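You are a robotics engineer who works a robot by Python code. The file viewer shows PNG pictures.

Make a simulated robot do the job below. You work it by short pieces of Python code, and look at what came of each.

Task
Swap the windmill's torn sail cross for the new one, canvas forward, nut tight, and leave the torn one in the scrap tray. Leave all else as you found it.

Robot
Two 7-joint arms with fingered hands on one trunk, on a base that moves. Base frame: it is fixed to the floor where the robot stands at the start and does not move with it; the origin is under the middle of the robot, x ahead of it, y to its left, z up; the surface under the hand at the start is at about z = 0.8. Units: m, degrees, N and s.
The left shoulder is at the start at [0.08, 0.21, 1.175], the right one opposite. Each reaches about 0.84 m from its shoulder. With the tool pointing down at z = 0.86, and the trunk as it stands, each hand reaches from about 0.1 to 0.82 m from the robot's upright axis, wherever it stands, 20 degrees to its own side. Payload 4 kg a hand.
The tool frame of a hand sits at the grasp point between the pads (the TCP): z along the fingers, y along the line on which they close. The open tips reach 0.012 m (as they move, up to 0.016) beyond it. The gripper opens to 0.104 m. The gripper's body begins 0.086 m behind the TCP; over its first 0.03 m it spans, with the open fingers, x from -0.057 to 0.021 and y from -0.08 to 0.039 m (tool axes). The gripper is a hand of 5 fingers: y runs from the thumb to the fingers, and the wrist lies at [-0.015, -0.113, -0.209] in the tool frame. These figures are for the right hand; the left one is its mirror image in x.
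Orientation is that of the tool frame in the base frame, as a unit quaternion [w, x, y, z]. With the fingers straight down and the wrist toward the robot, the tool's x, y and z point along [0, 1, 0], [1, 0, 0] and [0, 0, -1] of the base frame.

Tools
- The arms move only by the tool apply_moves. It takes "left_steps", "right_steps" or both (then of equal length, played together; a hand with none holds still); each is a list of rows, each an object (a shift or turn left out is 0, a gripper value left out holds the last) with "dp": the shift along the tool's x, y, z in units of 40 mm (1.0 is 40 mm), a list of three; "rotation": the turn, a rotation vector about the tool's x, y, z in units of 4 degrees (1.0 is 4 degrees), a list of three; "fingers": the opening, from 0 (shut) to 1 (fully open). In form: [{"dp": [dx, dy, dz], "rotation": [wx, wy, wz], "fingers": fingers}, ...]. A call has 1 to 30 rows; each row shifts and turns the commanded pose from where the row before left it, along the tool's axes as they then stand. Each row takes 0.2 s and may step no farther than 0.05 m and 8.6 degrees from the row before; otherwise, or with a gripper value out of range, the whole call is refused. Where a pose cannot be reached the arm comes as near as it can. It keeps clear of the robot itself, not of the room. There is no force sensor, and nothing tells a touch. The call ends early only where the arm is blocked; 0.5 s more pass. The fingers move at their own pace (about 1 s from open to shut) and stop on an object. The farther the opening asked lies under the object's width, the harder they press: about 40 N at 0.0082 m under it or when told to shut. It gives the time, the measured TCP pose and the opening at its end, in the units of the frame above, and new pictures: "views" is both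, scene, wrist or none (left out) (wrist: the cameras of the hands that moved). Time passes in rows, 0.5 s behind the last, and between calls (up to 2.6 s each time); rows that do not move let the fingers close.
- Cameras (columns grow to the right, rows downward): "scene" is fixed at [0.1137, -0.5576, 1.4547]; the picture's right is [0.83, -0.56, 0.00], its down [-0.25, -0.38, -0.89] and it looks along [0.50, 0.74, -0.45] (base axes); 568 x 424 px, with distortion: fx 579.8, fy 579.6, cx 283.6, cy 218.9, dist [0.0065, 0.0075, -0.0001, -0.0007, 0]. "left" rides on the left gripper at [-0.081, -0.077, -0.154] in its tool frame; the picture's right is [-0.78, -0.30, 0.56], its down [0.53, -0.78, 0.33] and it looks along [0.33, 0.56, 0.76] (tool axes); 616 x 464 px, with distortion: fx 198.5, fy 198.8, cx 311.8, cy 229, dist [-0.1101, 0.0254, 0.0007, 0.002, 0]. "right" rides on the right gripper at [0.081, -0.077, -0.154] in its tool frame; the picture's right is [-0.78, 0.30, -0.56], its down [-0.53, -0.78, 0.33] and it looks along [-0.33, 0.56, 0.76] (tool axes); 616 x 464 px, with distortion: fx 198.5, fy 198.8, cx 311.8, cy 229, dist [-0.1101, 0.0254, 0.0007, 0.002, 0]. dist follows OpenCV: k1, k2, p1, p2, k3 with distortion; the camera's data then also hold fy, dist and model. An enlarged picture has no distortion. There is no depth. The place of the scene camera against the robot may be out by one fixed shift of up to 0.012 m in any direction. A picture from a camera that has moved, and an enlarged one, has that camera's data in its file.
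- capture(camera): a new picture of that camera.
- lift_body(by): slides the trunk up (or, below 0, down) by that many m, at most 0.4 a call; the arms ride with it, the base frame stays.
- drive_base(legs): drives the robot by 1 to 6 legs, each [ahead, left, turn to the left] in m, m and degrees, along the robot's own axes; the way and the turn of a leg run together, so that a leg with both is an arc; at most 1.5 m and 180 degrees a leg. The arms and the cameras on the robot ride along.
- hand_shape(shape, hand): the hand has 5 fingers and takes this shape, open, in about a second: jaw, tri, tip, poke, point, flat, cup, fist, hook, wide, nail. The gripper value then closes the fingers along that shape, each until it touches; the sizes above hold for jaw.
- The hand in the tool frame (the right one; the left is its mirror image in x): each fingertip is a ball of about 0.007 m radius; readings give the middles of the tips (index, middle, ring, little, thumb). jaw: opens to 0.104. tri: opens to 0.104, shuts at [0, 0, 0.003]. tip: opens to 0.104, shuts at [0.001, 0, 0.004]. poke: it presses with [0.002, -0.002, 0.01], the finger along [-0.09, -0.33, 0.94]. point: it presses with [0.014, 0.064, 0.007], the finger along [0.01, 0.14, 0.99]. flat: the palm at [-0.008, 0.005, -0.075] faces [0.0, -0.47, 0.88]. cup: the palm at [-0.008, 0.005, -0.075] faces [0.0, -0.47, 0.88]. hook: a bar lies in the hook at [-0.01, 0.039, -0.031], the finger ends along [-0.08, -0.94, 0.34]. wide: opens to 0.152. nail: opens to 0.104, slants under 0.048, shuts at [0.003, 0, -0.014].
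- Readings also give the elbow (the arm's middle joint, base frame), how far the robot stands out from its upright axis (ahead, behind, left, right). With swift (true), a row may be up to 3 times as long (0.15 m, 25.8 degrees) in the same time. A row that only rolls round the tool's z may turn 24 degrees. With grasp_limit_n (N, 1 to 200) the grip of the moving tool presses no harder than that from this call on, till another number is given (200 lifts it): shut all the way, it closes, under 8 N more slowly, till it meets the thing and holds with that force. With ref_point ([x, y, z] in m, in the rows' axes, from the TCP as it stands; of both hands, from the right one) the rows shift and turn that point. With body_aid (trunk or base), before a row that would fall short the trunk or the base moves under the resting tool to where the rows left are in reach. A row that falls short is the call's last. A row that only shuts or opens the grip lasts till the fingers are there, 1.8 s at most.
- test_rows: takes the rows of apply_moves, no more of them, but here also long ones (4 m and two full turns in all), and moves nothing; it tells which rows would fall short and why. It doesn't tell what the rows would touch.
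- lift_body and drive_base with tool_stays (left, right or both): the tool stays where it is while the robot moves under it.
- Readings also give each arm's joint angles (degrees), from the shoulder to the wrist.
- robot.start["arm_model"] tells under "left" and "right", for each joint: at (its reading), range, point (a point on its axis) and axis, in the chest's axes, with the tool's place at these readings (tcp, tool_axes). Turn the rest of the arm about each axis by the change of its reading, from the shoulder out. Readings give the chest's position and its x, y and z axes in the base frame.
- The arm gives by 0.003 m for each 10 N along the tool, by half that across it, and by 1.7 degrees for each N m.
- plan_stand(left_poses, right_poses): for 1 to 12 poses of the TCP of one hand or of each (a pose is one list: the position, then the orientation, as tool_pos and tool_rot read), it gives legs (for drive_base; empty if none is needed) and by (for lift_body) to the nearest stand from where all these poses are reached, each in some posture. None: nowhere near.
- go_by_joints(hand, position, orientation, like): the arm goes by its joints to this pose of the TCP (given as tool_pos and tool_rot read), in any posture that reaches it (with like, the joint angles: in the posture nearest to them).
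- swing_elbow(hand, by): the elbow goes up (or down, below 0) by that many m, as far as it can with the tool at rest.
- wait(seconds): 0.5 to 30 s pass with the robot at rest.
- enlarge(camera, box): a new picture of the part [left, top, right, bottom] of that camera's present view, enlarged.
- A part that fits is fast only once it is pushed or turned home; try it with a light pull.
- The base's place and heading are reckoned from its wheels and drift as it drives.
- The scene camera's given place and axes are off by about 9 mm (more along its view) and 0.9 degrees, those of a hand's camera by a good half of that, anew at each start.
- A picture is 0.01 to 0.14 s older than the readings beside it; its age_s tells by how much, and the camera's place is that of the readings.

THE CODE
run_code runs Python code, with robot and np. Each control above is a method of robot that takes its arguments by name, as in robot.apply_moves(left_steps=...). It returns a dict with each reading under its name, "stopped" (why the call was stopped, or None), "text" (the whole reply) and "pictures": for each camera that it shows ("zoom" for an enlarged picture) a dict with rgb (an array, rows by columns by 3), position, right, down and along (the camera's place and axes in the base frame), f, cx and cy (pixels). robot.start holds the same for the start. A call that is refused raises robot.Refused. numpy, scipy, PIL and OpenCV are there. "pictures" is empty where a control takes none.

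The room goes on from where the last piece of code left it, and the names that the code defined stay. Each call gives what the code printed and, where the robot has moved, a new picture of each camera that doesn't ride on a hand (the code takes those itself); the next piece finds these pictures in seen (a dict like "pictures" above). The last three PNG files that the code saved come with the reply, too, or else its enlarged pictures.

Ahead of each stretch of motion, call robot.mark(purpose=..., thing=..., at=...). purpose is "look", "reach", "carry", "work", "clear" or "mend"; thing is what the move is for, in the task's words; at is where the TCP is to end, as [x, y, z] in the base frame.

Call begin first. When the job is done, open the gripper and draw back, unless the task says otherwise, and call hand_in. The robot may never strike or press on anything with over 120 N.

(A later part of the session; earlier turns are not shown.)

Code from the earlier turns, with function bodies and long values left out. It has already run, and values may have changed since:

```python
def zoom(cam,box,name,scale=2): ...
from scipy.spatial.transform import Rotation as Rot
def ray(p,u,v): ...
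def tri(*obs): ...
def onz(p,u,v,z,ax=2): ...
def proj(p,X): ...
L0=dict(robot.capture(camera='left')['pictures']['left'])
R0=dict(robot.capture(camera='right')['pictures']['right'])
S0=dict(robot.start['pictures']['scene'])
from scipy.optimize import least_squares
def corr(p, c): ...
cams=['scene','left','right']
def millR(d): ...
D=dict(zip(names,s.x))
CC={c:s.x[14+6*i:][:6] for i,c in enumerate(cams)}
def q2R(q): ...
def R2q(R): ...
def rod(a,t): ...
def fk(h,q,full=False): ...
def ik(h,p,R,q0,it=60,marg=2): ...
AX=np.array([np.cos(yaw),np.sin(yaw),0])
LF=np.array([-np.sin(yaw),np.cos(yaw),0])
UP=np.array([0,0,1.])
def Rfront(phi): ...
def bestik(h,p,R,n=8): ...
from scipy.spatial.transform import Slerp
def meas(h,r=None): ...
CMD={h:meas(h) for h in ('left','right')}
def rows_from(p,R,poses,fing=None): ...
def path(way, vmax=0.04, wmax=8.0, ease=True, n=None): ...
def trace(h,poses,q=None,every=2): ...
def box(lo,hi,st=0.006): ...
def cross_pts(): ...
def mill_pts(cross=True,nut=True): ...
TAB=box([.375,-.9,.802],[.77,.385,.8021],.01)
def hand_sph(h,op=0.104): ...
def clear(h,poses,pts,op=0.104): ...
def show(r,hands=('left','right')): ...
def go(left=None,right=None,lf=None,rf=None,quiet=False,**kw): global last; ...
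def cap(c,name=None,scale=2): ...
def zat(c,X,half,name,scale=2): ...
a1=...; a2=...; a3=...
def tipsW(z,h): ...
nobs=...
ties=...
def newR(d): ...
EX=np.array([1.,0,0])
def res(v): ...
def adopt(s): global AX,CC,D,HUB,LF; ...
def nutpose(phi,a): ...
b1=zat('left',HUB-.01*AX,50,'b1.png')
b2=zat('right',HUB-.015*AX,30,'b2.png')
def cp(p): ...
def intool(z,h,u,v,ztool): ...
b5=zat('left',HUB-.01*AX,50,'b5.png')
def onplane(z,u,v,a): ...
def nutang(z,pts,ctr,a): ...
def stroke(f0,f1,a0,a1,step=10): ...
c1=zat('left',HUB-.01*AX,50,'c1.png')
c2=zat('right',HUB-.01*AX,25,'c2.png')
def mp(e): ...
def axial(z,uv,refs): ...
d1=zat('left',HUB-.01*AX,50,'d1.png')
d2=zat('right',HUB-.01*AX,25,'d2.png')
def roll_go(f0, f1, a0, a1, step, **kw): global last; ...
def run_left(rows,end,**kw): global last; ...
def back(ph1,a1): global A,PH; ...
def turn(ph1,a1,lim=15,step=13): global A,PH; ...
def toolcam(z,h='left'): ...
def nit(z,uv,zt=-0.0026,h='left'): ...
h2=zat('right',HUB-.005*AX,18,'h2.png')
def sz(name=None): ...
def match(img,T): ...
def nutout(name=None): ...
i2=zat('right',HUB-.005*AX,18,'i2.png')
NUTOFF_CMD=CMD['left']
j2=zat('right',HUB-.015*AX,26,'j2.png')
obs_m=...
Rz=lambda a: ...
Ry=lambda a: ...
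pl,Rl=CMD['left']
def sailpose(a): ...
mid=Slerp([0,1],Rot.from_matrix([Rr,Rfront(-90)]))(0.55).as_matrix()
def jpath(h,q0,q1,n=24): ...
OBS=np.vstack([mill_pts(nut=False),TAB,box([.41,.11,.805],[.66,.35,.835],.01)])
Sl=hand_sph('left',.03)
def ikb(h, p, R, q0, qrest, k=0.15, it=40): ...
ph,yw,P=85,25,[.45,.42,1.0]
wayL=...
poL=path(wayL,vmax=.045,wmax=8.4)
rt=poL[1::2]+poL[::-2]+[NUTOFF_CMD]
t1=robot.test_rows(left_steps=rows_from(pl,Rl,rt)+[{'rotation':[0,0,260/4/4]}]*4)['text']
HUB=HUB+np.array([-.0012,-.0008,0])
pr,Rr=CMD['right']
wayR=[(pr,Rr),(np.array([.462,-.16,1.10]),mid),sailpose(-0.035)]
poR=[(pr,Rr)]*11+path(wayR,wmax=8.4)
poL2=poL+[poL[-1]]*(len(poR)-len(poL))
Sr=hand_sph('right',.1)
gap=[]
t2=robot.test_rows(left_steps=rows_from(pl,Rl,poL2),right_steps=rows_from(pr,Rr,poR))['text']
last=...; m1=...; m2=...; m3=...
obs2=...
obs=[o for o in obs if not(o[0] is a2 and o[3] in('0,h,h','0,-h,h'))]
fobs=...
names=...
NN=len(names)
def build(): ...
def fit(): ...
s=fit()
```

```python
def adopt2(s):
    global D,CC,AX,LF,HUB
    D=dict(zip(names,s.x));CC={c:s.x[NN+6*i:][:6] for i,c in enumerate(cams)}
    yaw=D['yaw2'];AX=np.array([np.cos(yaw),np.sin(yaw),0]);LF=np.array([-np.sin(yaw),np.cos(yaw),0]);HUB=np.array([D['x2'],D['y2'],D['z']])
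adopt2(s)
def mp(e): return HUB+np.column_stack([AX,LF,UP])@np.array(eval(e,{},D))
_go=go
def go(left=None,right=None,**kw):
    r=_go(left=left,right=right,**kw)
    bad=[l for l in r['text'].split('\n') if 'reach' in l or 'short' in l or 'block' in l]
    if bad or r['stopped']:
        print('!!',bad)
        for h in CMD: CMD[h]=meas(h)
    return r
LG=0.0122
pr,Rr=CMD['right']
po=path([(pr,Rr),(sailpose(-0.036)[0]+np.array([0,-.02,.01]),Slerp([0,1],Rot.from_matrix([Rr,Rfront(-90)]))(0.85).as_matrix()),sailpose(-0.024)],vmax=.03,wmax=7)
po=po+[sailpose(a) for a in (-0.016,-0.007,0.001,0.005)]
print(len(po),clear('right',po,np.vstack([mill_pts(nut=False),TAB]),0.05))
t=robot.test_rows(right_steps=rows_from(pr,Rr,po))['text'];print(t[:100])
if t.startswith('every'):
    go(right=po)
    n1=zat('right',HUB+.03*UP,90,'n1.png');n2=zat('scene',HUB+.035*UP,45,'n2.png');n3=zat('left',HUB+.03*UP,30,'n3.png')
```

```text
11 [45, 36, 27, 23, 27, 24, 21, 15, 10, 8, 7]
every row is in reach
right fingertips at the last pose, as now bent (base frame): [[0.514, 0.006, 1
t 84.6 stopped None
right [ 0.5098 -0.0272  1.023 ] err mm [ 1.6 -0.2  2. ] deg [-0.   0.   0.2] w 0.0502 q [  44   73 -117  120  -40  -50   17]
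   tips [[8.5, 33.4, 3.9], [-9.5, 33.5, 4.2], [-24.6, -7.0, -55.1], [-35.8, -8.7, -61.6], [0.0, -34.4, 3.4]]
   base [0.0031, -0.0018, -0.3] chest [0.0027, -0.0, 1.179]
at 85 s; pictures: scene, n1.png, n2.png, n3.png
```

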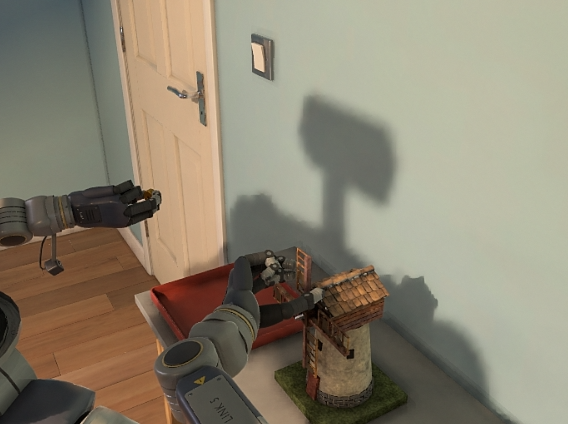

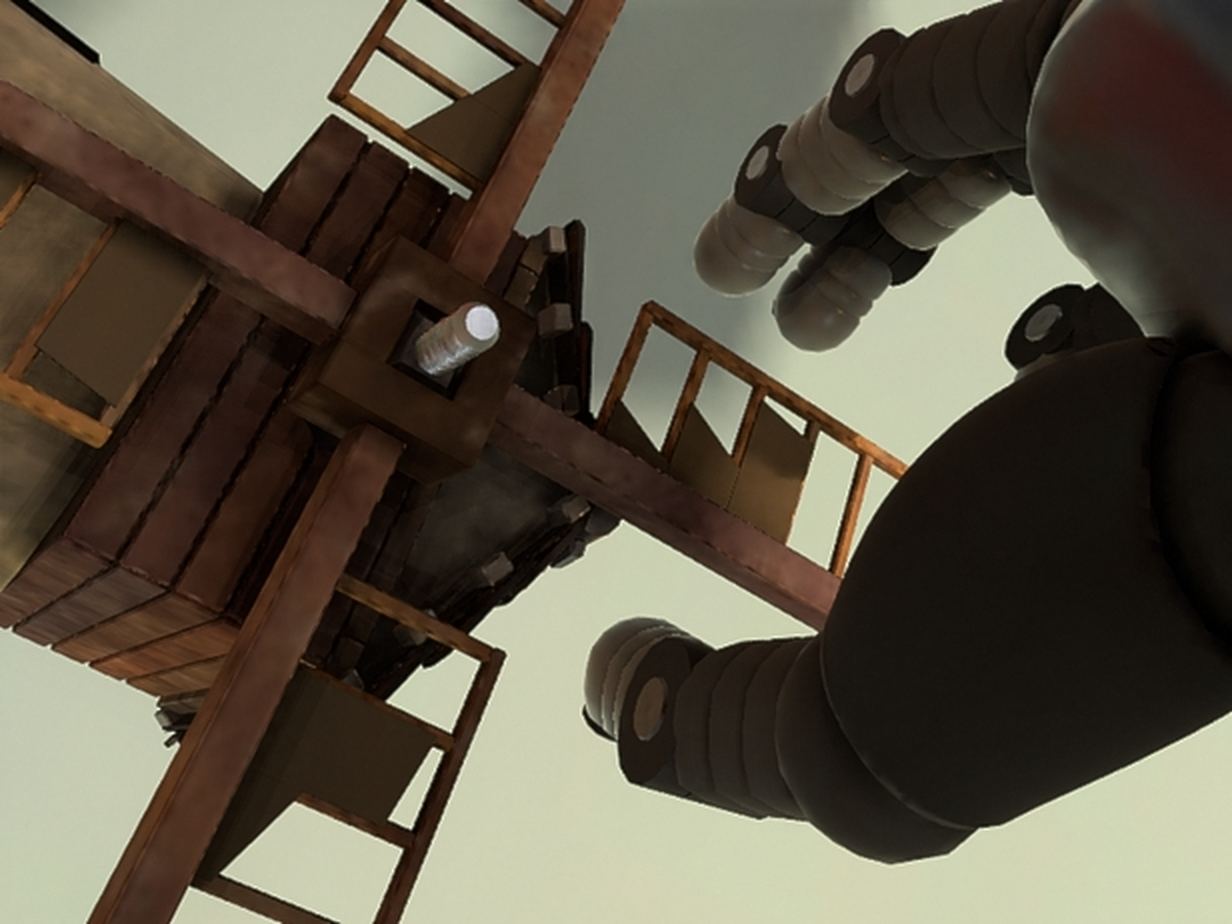

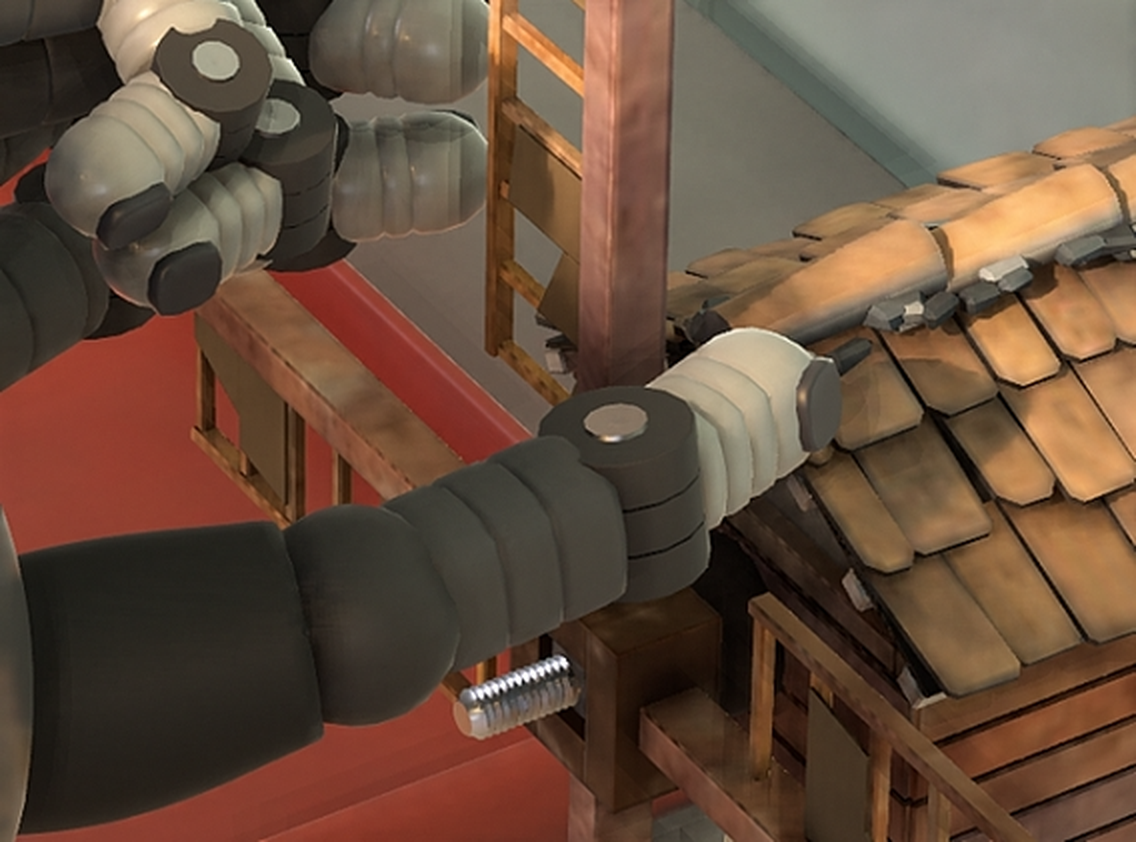

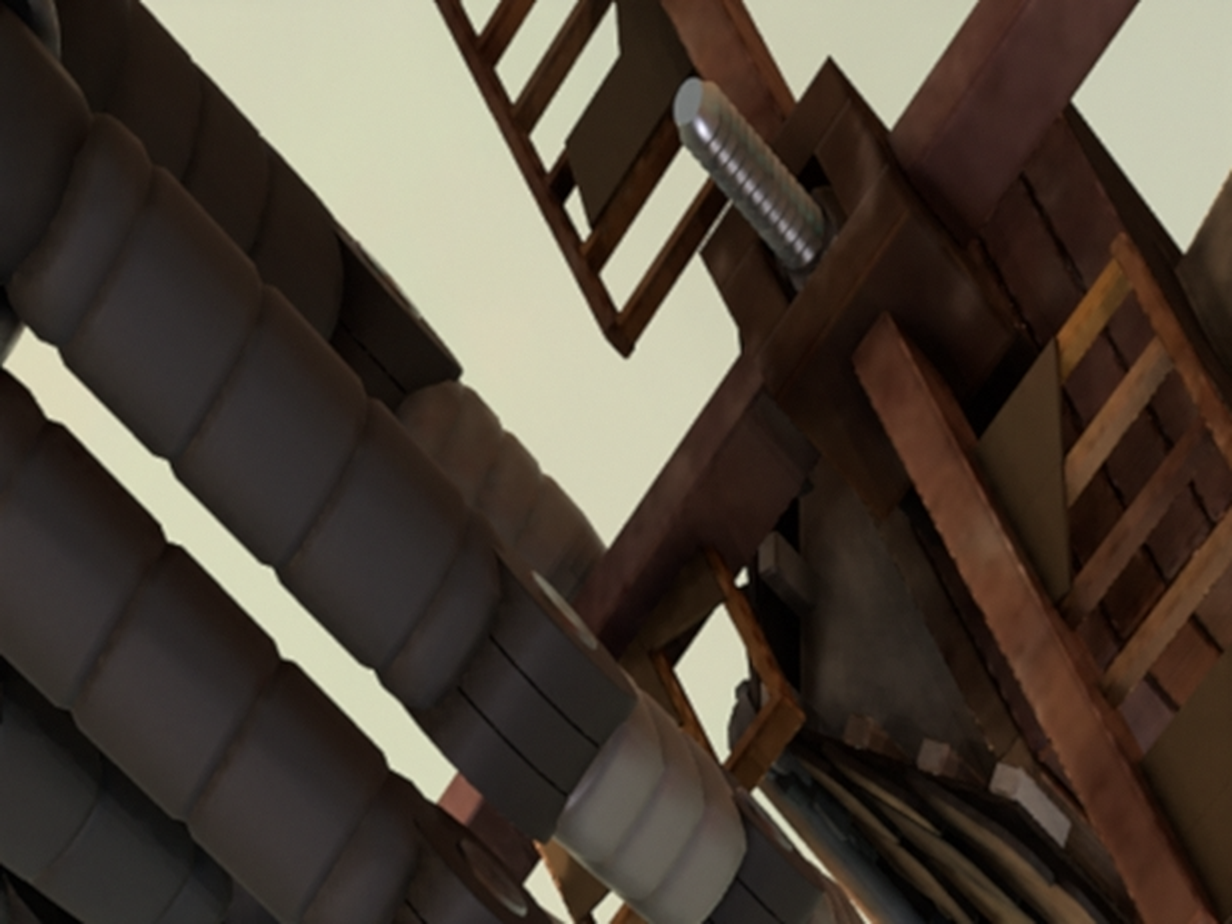

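```python
Rs_=[m1,n1,a3,b2,c2,d2,h2,i2,j2]
MPr=np.mean([z['tool']['right'][1].T@(z['position']-z['tool']['right'][0]) for z in Rs_],axis=0)
MRr=Rot.from_matrix([z['tool']['right'][1].T@np.column_stack([z['right'],z['down'],z['along']]) for z in Rs_]).mean().as_matrix();print(MPr,MRr.T)
RC0=np.column_stack([[0,0,1.],[0,1,0],[-1,0,0]])  # cross axes (a,l,u) in the right tool frame for the nominal grip
def pnp(items,p0,R0,prior=None):
    # items: (camera dict,u,v,expr)
    X=[np.array(eval(e,{},D),float) for _,_,_,e in items]
    def f(v):
        R=Rot.from_rotvec(v[3:]).as_matrix()@R0;r=[]
        for (c,u,w,_),x in zip(items,X):
            P=p0+v[:3]+R@x;r+=list((proj(c,P)-[u,w])/np.hypot(2.0,0.0002*c['f']*c['scale']/np.linalg.norm(P-c['position'])))
        return np.array(r)
    s=least_squares(f,np.zeros(6),loss='soft_l1',x_scale=.01)
    sd=np.sqrt(np.diag(np.linalg.inv(s.jac.T@s.jac)))
    print('pos mm',((p0+s.x[:3])*1000).round(1),'rot deg',np.degrees(s.x[3:]).round(1),'sd',(sd[:3]*1000).round(1),np.degrees(sd[3:]).round(1),'res',np.hypot(*s.fun.reshape(-1,2).T).round(1))
    return p0+s.x[:3],Rot.from_rotvec(s.x[3:]).as_matrix()@R0
tc=toolcam(n1,'right')
pnp([(tc,650,302,'la,lw,s0'),(tc,330,98,'la,s0,-lw'),(tc,104,446,'la,-lw,-s0'),(tc,504,653,'la,-s0,lw'),(tc,482,323,'-st,0,0'),(tc,397,236,'0,h,-h'),(tc,472,465,'0,-h,h'),(tc,316,378,'0,-h,-h')],np.array([.046,-.012,-.005]),RC0)
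p,R=meas('right');print('expected',R.T@(HUB-p)*1000)
p,R=CMD['right'];robot.mark(purpose='reach',thing='torn sail cross',at=p.tolist())
go(right=[(p,R)],rf=0.0,grasp_limit_n=8)
o1=zat('right',HUB+.03*UP,90,'o1.png');o2=zat('scene',HUB+.035*UP,45,'o2.png');o3=zat('left',HUB+.03*UP,30,'o3.png')
```

```text
[ 0.082  -0.0756 -0.1551] [[-0.7753  0.2978 -0.557 ]
 [-0.5355 -0.7774  0.3298]
 [-0.3348  0.554   0.7622]]
pos mm [ 48.  -12.8  -7.4] rot deg [ 0.3 -0.9  0.3] sd [0.2 0.3 0.7] [0.8 0.9 0.3] res [0.6 0.4 0.2 0.2 2.  0.7 1.1 1. ]
expected [ 48.0395 -12.0142  -6.6166]
t 86.3 stopped None
right [ 0.5114 -0.028   1.0221] err mm [ 3.2 -1.   1.1] deg [-0.1  0.   0.1] w 0.022 q [  44   73 -117  120  -40  -50   17]
   tips [[8.1, 15.7, 2.3], [-8.6, 11.9, 1.1], [-24.9, -7.0, -59.7], [-35.8, -7.3, -66.0], [0.2, -19.4, 2.5]]
   base [0.0031, -0.0018, -0.3] chest [0.003, -0.0004, 1.179]
at 86 s; pictures: scene, o1.png, o2.png, o3.png
```

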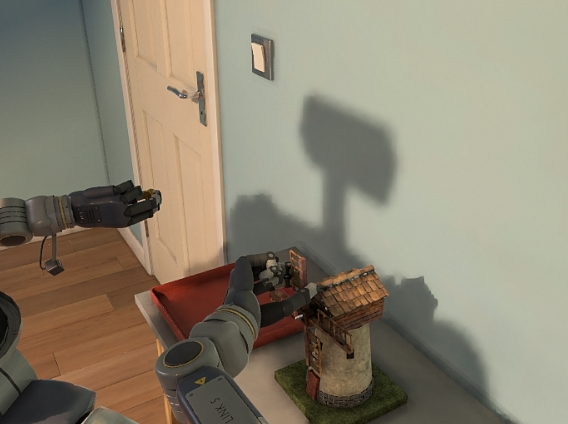

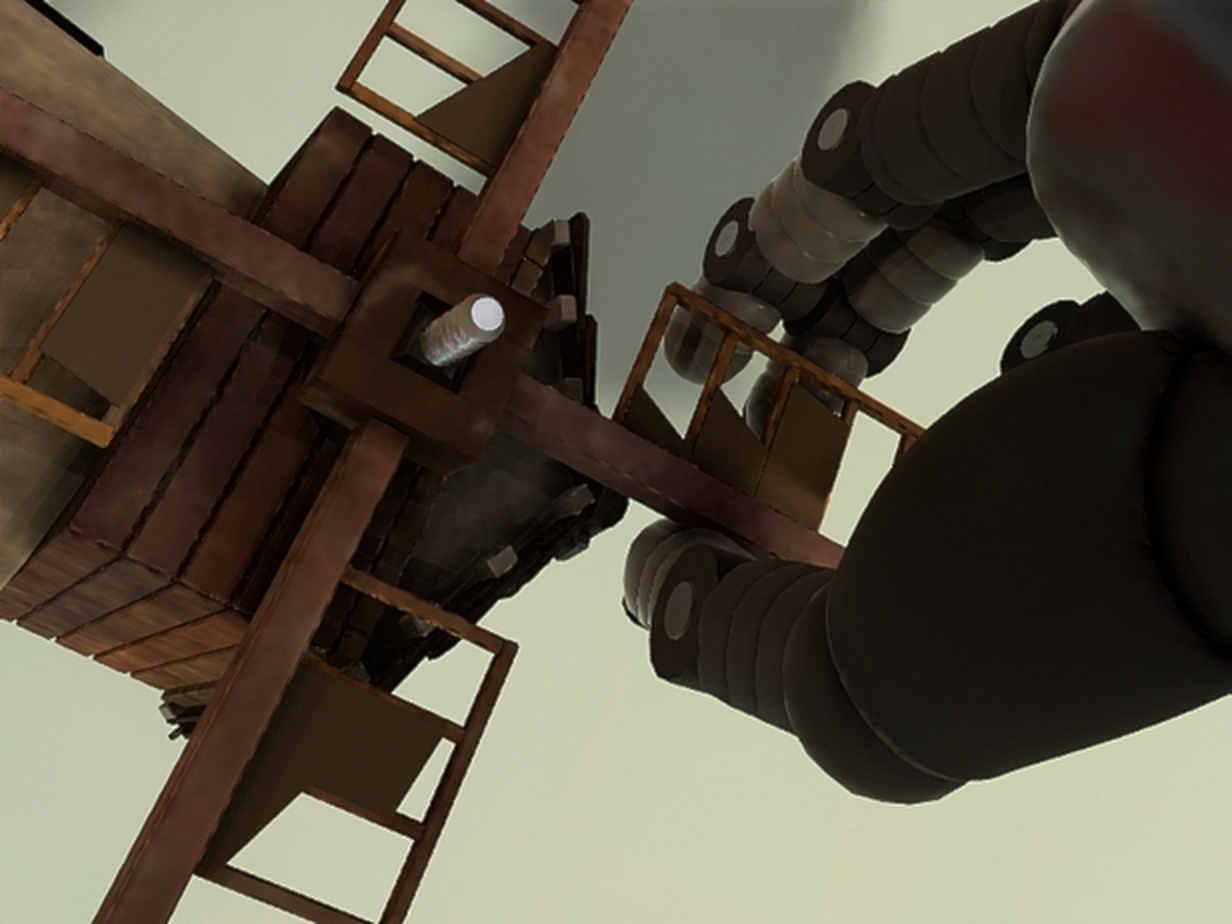

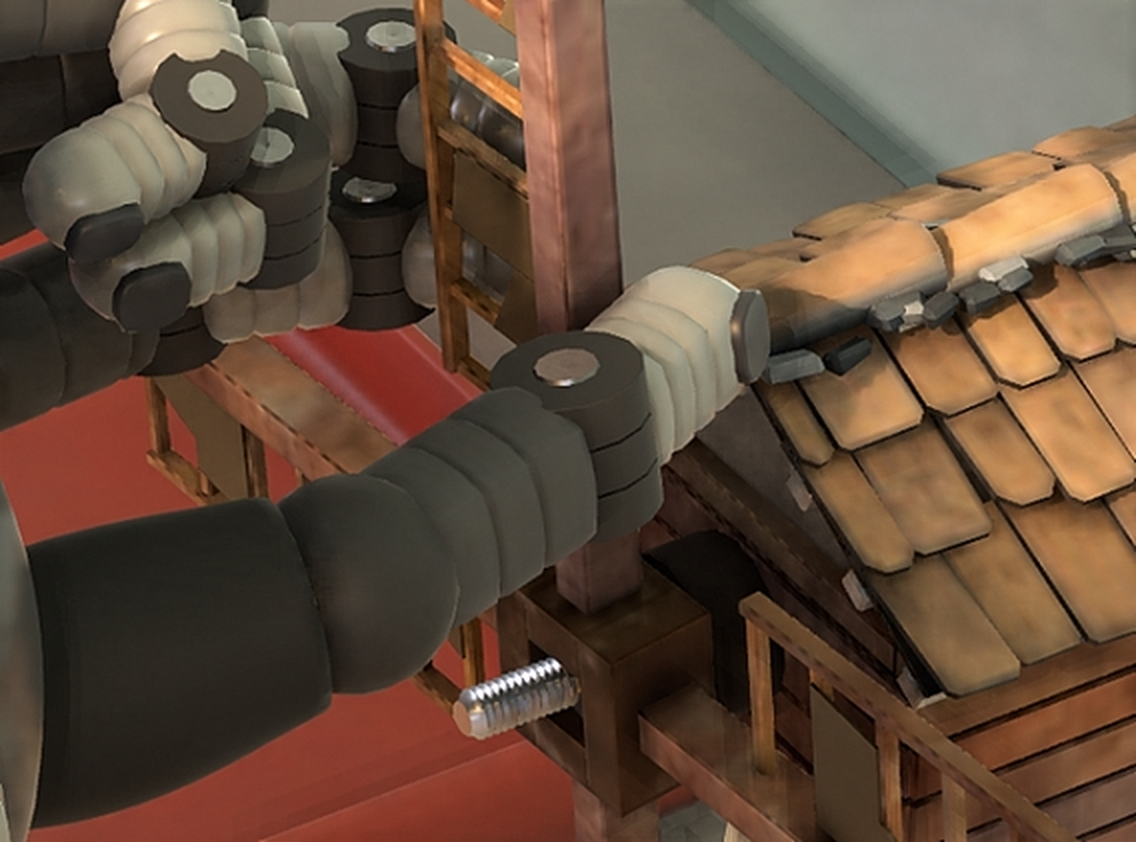

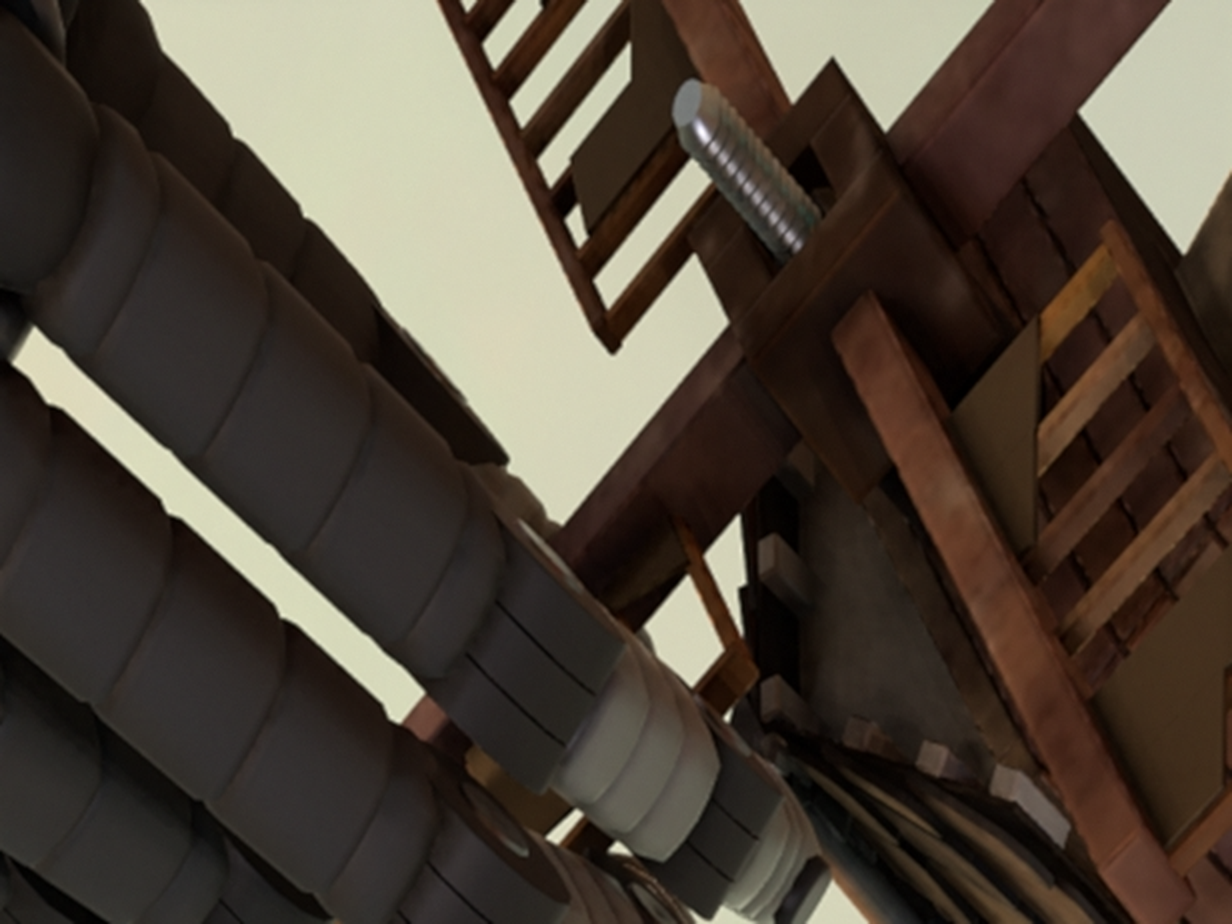

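```python
PHH=-90+28.8
OFFR=np.array([.0018,-.0004,.0013])
def hubpose(a,dl=0,du=0): return HUB+a*AX+dl*LF+du*UP-OFFR,Rfront(PHH)
p,R=CMD['right']
robot.mark(purpose='mend',thing='torn sail cross',at=hubpose(0.003)[0].tolist())
po=[(p,R)]+path([(p,R),(p-0.024*AX,R),(p-.034*AX-.02*UP-.005*LF,Rfront(-78)),hubpose(-0.03)],vmax=.014,wmax=7)
print(len(po),clear('right',po,np.vstack([mill_pts(nut=False),TAB]),0.05))
t=robot.test_rows(right_steps=rows_from(p,R,po))['text'];print(t[:100])
go(right=po,rf=[0.48]+[None]*(len(po)-1))
last=robot.hand_shape(shape='tip',hand='right');show(last,['right'])
q1=zat('right',HUB,70,'q1.png');q3=zat('left',HUB,30,'q3.png');q2=zat('scene',HUB,45,'q2.png')
```

```text
9 [7, 9, 12, 20, 22, 19, 20, 22, 23]
every row is in reach
right fingertips at the last pose, as now bent (base frame): [[0.475, -0.019, 
t 89.5 stopped None
right [ 0.4723 -0.0369  0.9748] err mm [ 1.5 -0.1  1.1] deg [-0.2 -0.1  0.4] w 0.0501 q [  55   53 -132  110  -85  -59   58]
   tips [[8.5, 32.2, 4.2], [-9.4, 31.5, 4.1], [-25.1, -6.8, -55.1], [-36.7, -7.6, -62.1], [0.5, -33.4, 3.4]]
   base [0.0031, -0.0018, -0.3] chest [0.0023, 0.0012, 1.1778]
t 90.4 stopped None
right [ 0.4723 -0.0369  0.9753] err mm [ 1.5 -0.1  1.6] deg [-0.2 -0.1  0.4] w 0.099 q [  55   53 -132  110  -85  -59   57]
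   tips [[-0.5, 57.9, 1.4], [-8.9, -3.5, -44.0], [-25.1, -6.8, -55.1], [-36.7, -7.6, -62.1], [-0.2, -59.0, 2.1]]
   base [0.0031, -0.0018, -0.3] chest [0.0023, 0.0013, 1.1778]
at 90 s; pictures: scene, q1.png, q3.png, q2.png
```

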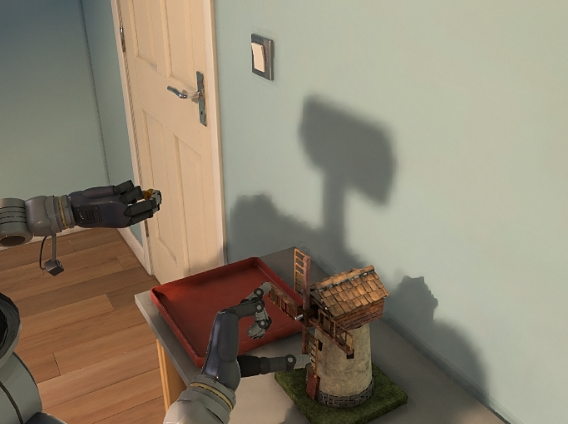

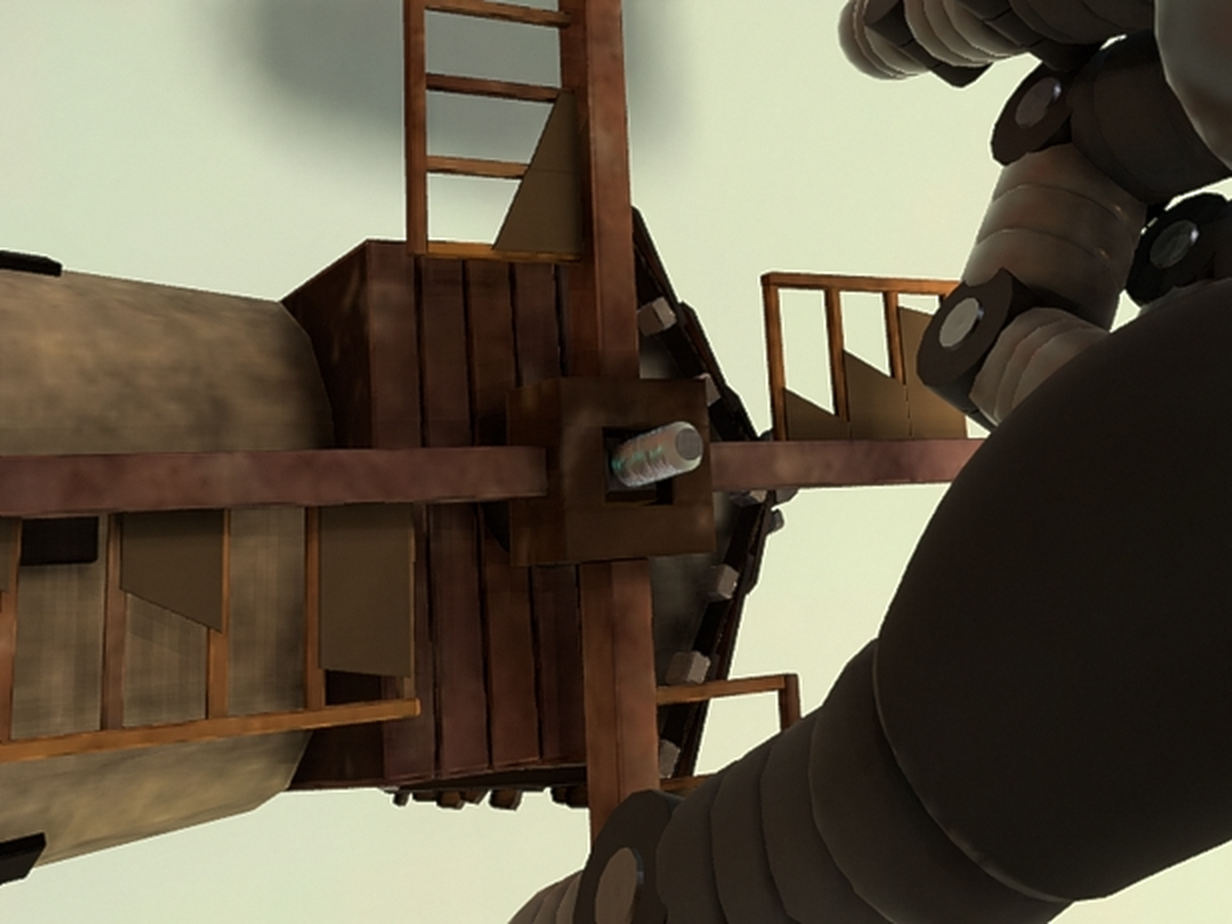

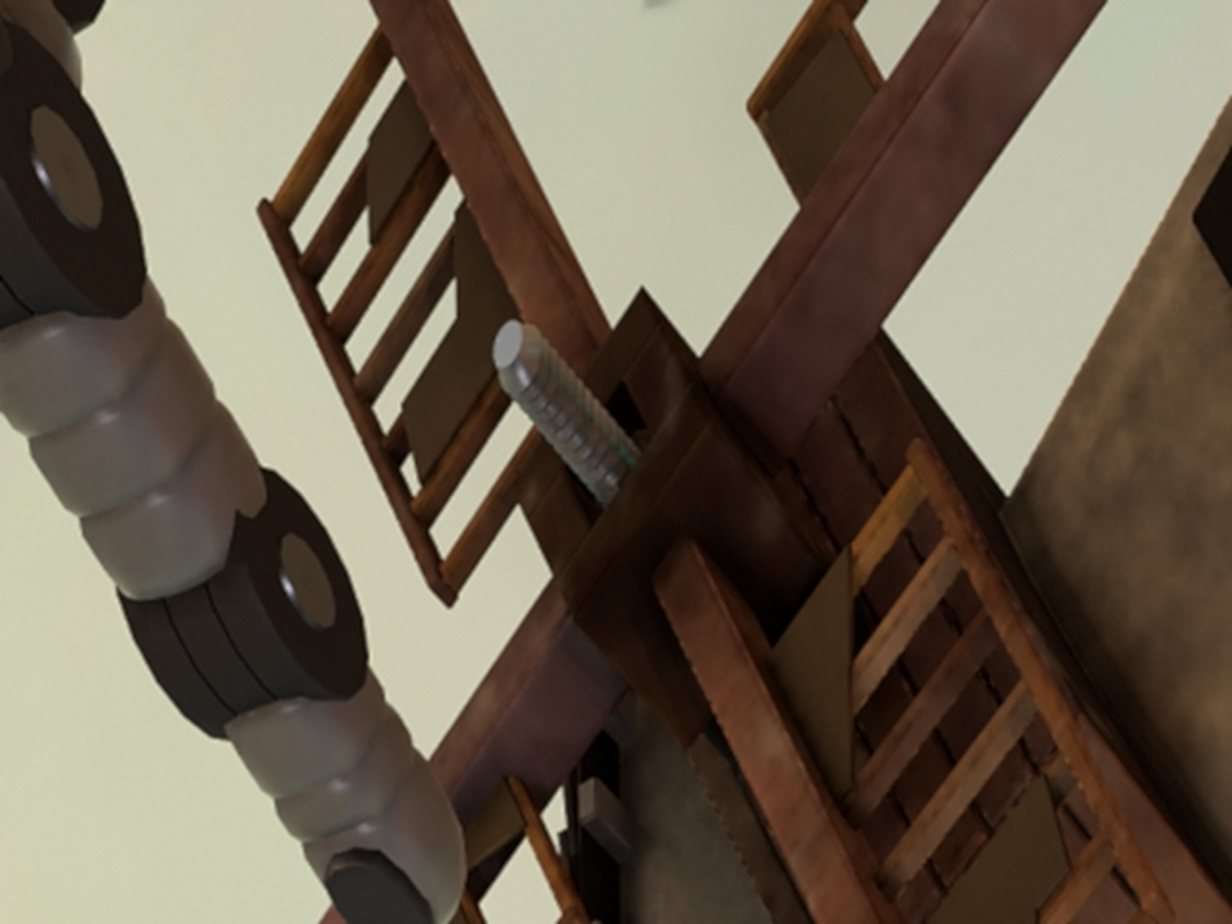

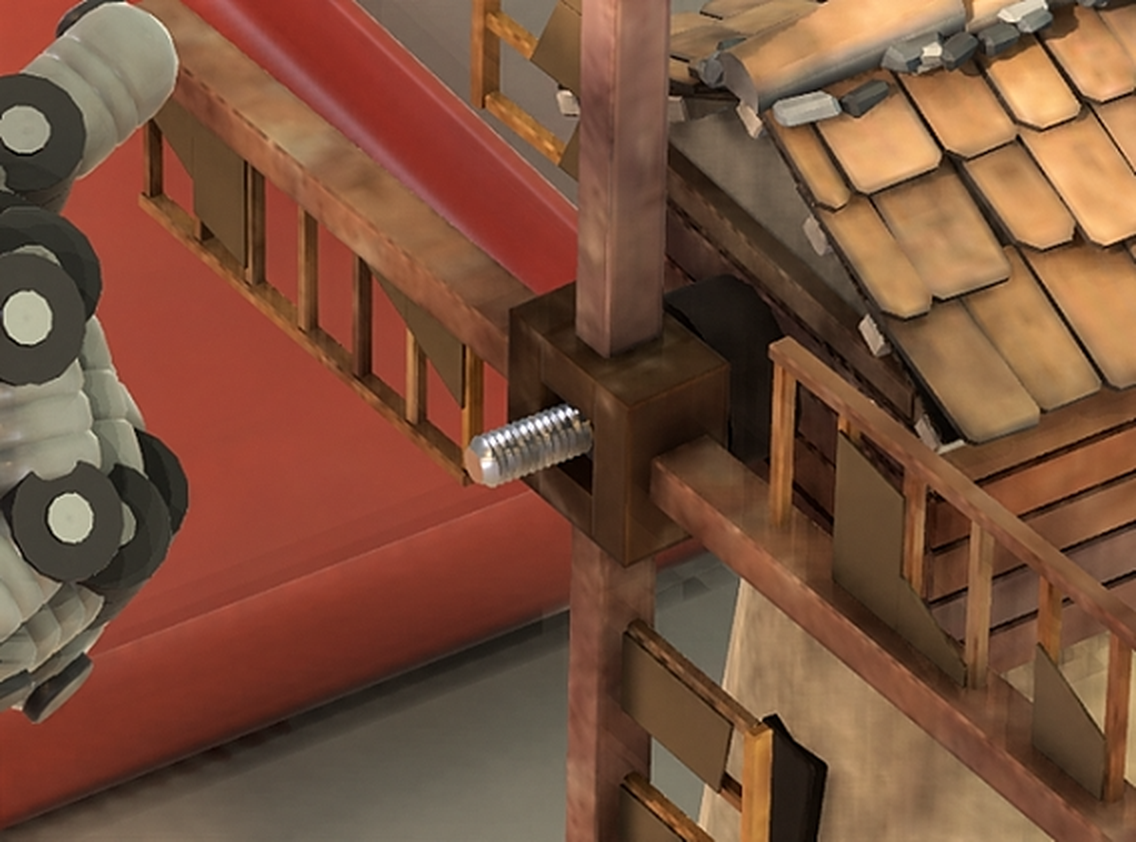

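```python
p,R=meas('right');MILL=np.column_stack([AX,LF,UP])
RCH=Rfront(PHH).T@MILL
tc=toolcam(q1,'right')
pc,Rc=pnp([(tc,762,274,'la,lw,s0'),(tc,409,253,'la,s0,-lw'),(tc,420,713,'la,-lw,-s0'),(tc,796,675,'la,-s0,lw'),(tc,562,378,'0,h,-h'),(tc,708,379,'0,h,h'),(tc,714,551,'0,-h,h'),(tc,568,563,'0,-h,-h'),(tc,511,568,'t,-h,-h'),(tc,603,427,'0,ho,-ho'),(tc,672,504,'0,-ho,ho')],np.array([0,0,.03]),RCH)
print('world rel hub',(MILL.T@(p+R@pc-HUB)*1000).round(1))
c2_,c3_=cp(q2),cp(q3)
pw,Rw=pnp([(c2_,628,406,'0,-h,h'),(c2_,728,363,'t,-h,h'),(c2_,626,567,'0,-h,-h'),(c2_,510,310,'0,h,h'),(c2_,139,200,'la,R,-lw'),(c2_,771,345,'la,-s0,lw'),(c2_,474,100,'la,lw,s0'),(c3_,643,287,'0,-h,-h'),(c3_,451,606,'la,-s0,lw'),(c3_,263,200,'la,-R,lw'),(c3_,917,438,'la,s0,-lw'),(c3_,747,105,'la,-lw,-s0')]+[(cp(q1),u,v,e) for u,v,e in [(762,274,'la,lw,s0'),(409,253,'la,s0,-lw'),(420,713,'la,-lw,-s0'),(796,675,'la,-s0,lw'),(562,378,'0,h,-h'),(714,551,'0,-h,h')]],HUB,MILL)
print((MILL.T@(pw-HUB)*1000).round(1))
print('stud',tri((cp(q1),688,444),(c2_,475,463),(c3_,507,345)),mp('-st,0,0'))
```

```text
pos mm [-0.  -2.1 26.9] rot deg [-1.9  2.7  0.2] sd [0.5 0.4 1.1] [0.7 0.8 0.3] res [0.3 1.  1.3 0.9 1.5 1.  1.5 0.9 0.4 0.3 0.9]
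world rel hub [-3.5 -1.4 -0.6]
pos mm [500.8 -40.4 975.7] rot deg [ 0.2 -0.3  4.6] sd [0.2 0.2 0.1] [0.2 0.3 0.2] res [ 1.6  1.5  0.6  0.9  3.2  3.7  2.9  8.2 14.8  1.3  2.1  1.2  4.   2.6  2.1  1.9  2.5  2.2]
[-1.7 -1.6  0.8]
stud (array([ 0.4897, -0.039 ,  0.9764]), array([0.0006, 0.0007, 0.0007])) [ 0.4893 -0.0381  0.975 ]
at 90 s; pictures: none, as the robot has not moved
```

```python
po=[hubpose(a,dl=-.0012*min(1,(i+1)/3)) for i,a in enumerate((-.027,-.023,-.018,-.012,-.006,-.001,.0012))]
go(right=po,rf=[0.43]+[None]*6)
r1=zat('right',HUB,70,'r1.png');r3=zat('left',HUB,30,'r3.png');r2=zat('scene',HUB,45,'r2.png')
```

```text
t 92.3 stopped None
right [ 0.5039 -0.0384  0.9742] err mm [2.  1.3 0.5] deg [-0.4 -0.1  0.4] w 0.0441 q [  52   55 -127  106  -84  -56   61]
   tips [[-0.1, 28.6, 3.1], [-8.2, -4.3, -47.7], [-25.1, -6.8, -55.1], [-36.7, -7.6, -62.1], [-0.4, -29.3, 2.8]]
   base [0.0031, -0.0018, -0.3] chest [0.0024, 0.0013, 1.1778]
at 92 s; pictures: scene, r1.png, r3.png, r2.png
```

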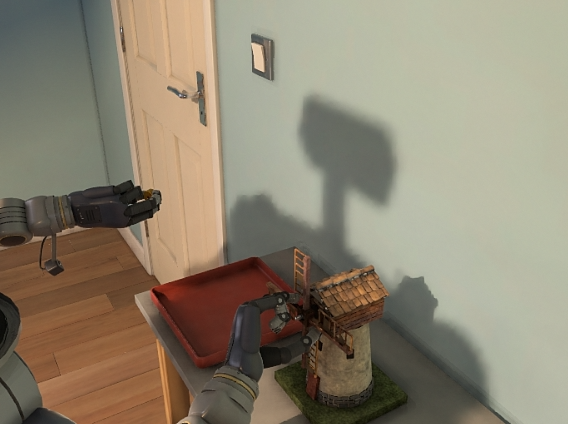

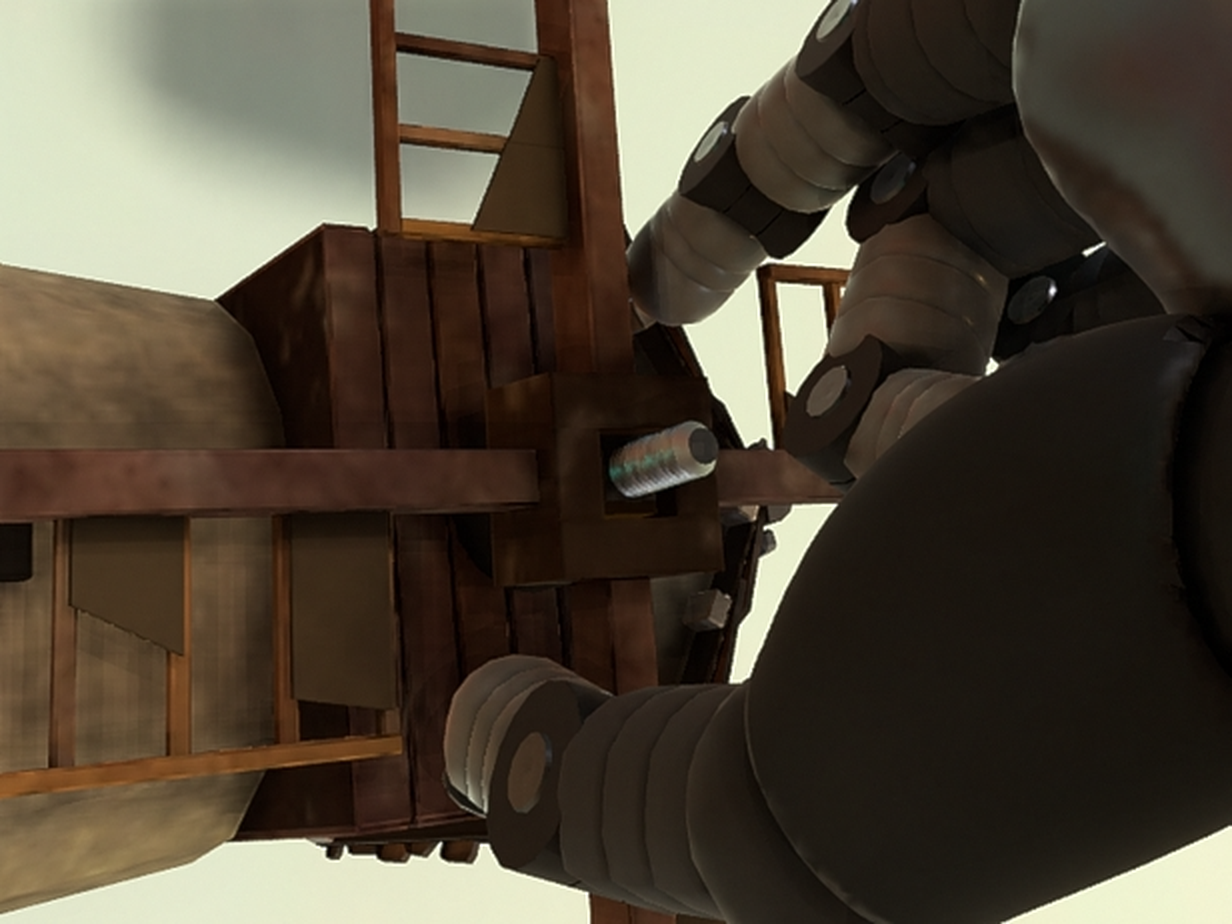

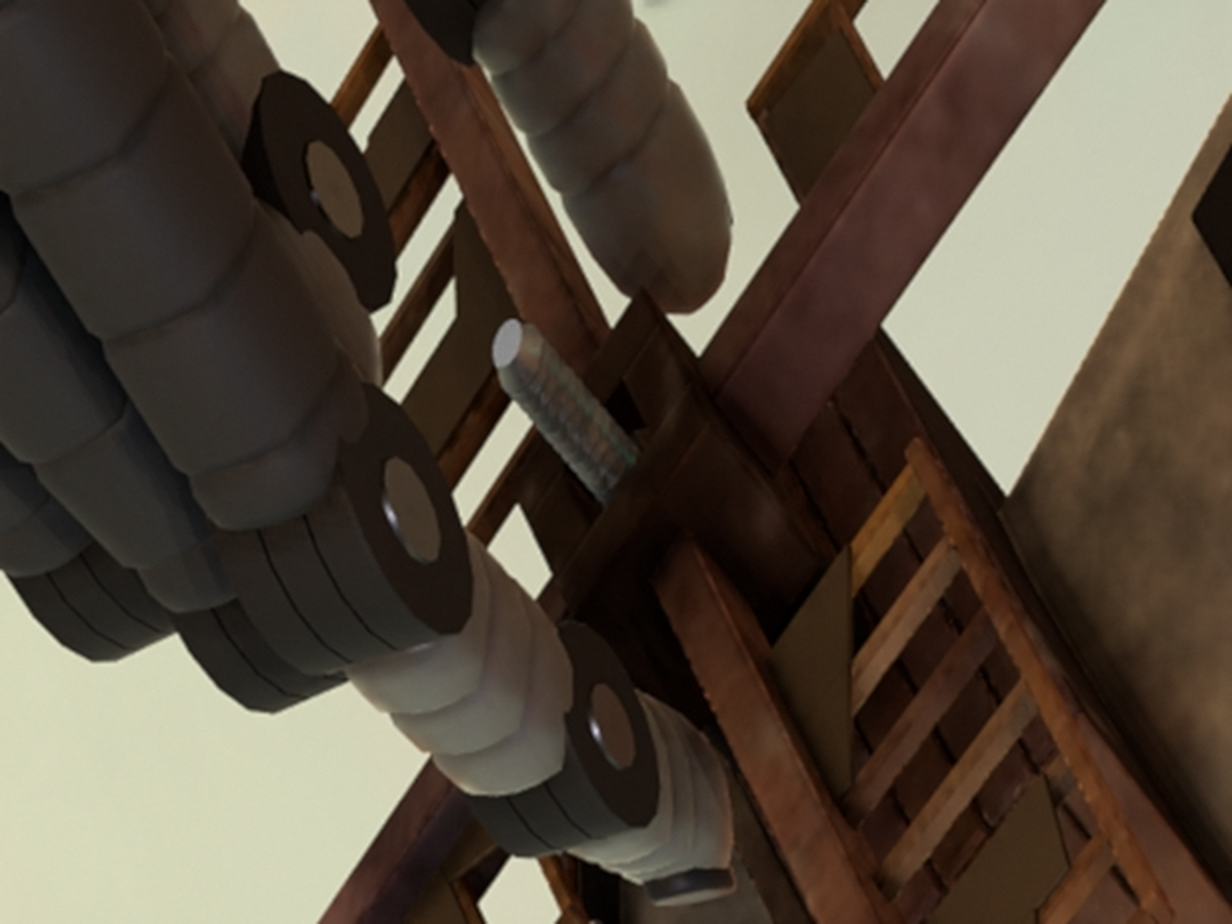

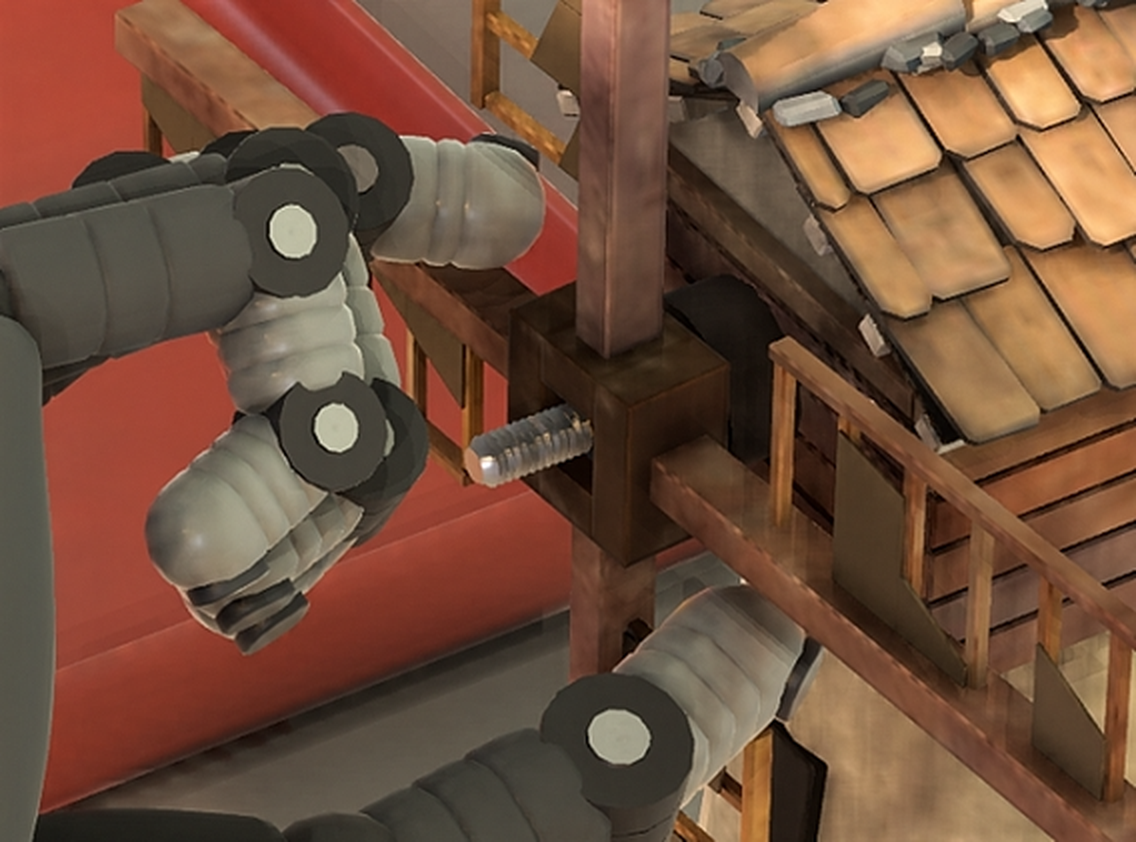

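```python
tc=toolcam(r1,'right')
pc,Rc=pnp([(tc,756,265,'la,lw,s0'),(tc,379,236,'la,s0,-lw'),(tc,401,753,'la,-lw,-s0'),(tc,551,373,'0,h,-h'),(tc,708,378,'0,h,h'),(tc,724,569,'0,-h,h'),(tc,566,580,'0,-h,-h'),(tc,496,586,'t,-h,-h'),(tc,598,429,'0,ho,-ho'),(tc,679,516,'0,-ho,ho')],np.array([0,0,-.003]),RCH)
p,R=CMD['right']
go(right=[(p,R)],rf=0.0,grasp_limit_n=10)
s1=zat('right',HUB,70,'s1.png');s3=zat('left',HUB,30,'s3.png');s2=zat('scene',HUB,45,'s2.png')
```

```text
pos mm [-0.8 -1.  -3.1] rot deg [-2.6  2.4 -0.2] sd [0.5 0.4 0.9] [0.7 0.9 0.4] res [0.5 1.3 1.  0.6 0.9 0.4 0.9 0.8 0.5 0.7]
t 93.6 stopped None
right [ 0.5039 -0.0385  0.9744] err mm [2.  1.2 0.7] deg [-0.2 -0.1  0.4] w 0.0206 q [  52   55 -127  106  -84  -56   61]
   tips [[-0.6, 18.2, 3.3], [-7.9, -3.9, -49.3], [-25.0, -6.9, -57.0], [-36.1, -8.4, -64.3], [0.5, -19.9, 2.8]]
   base [0.0031, -0.0018, -0.3] chest [0.0024, 0.0013, 1.1778]
at 94 s; pictures: scene, s1.png, s3.png, s2.png
```

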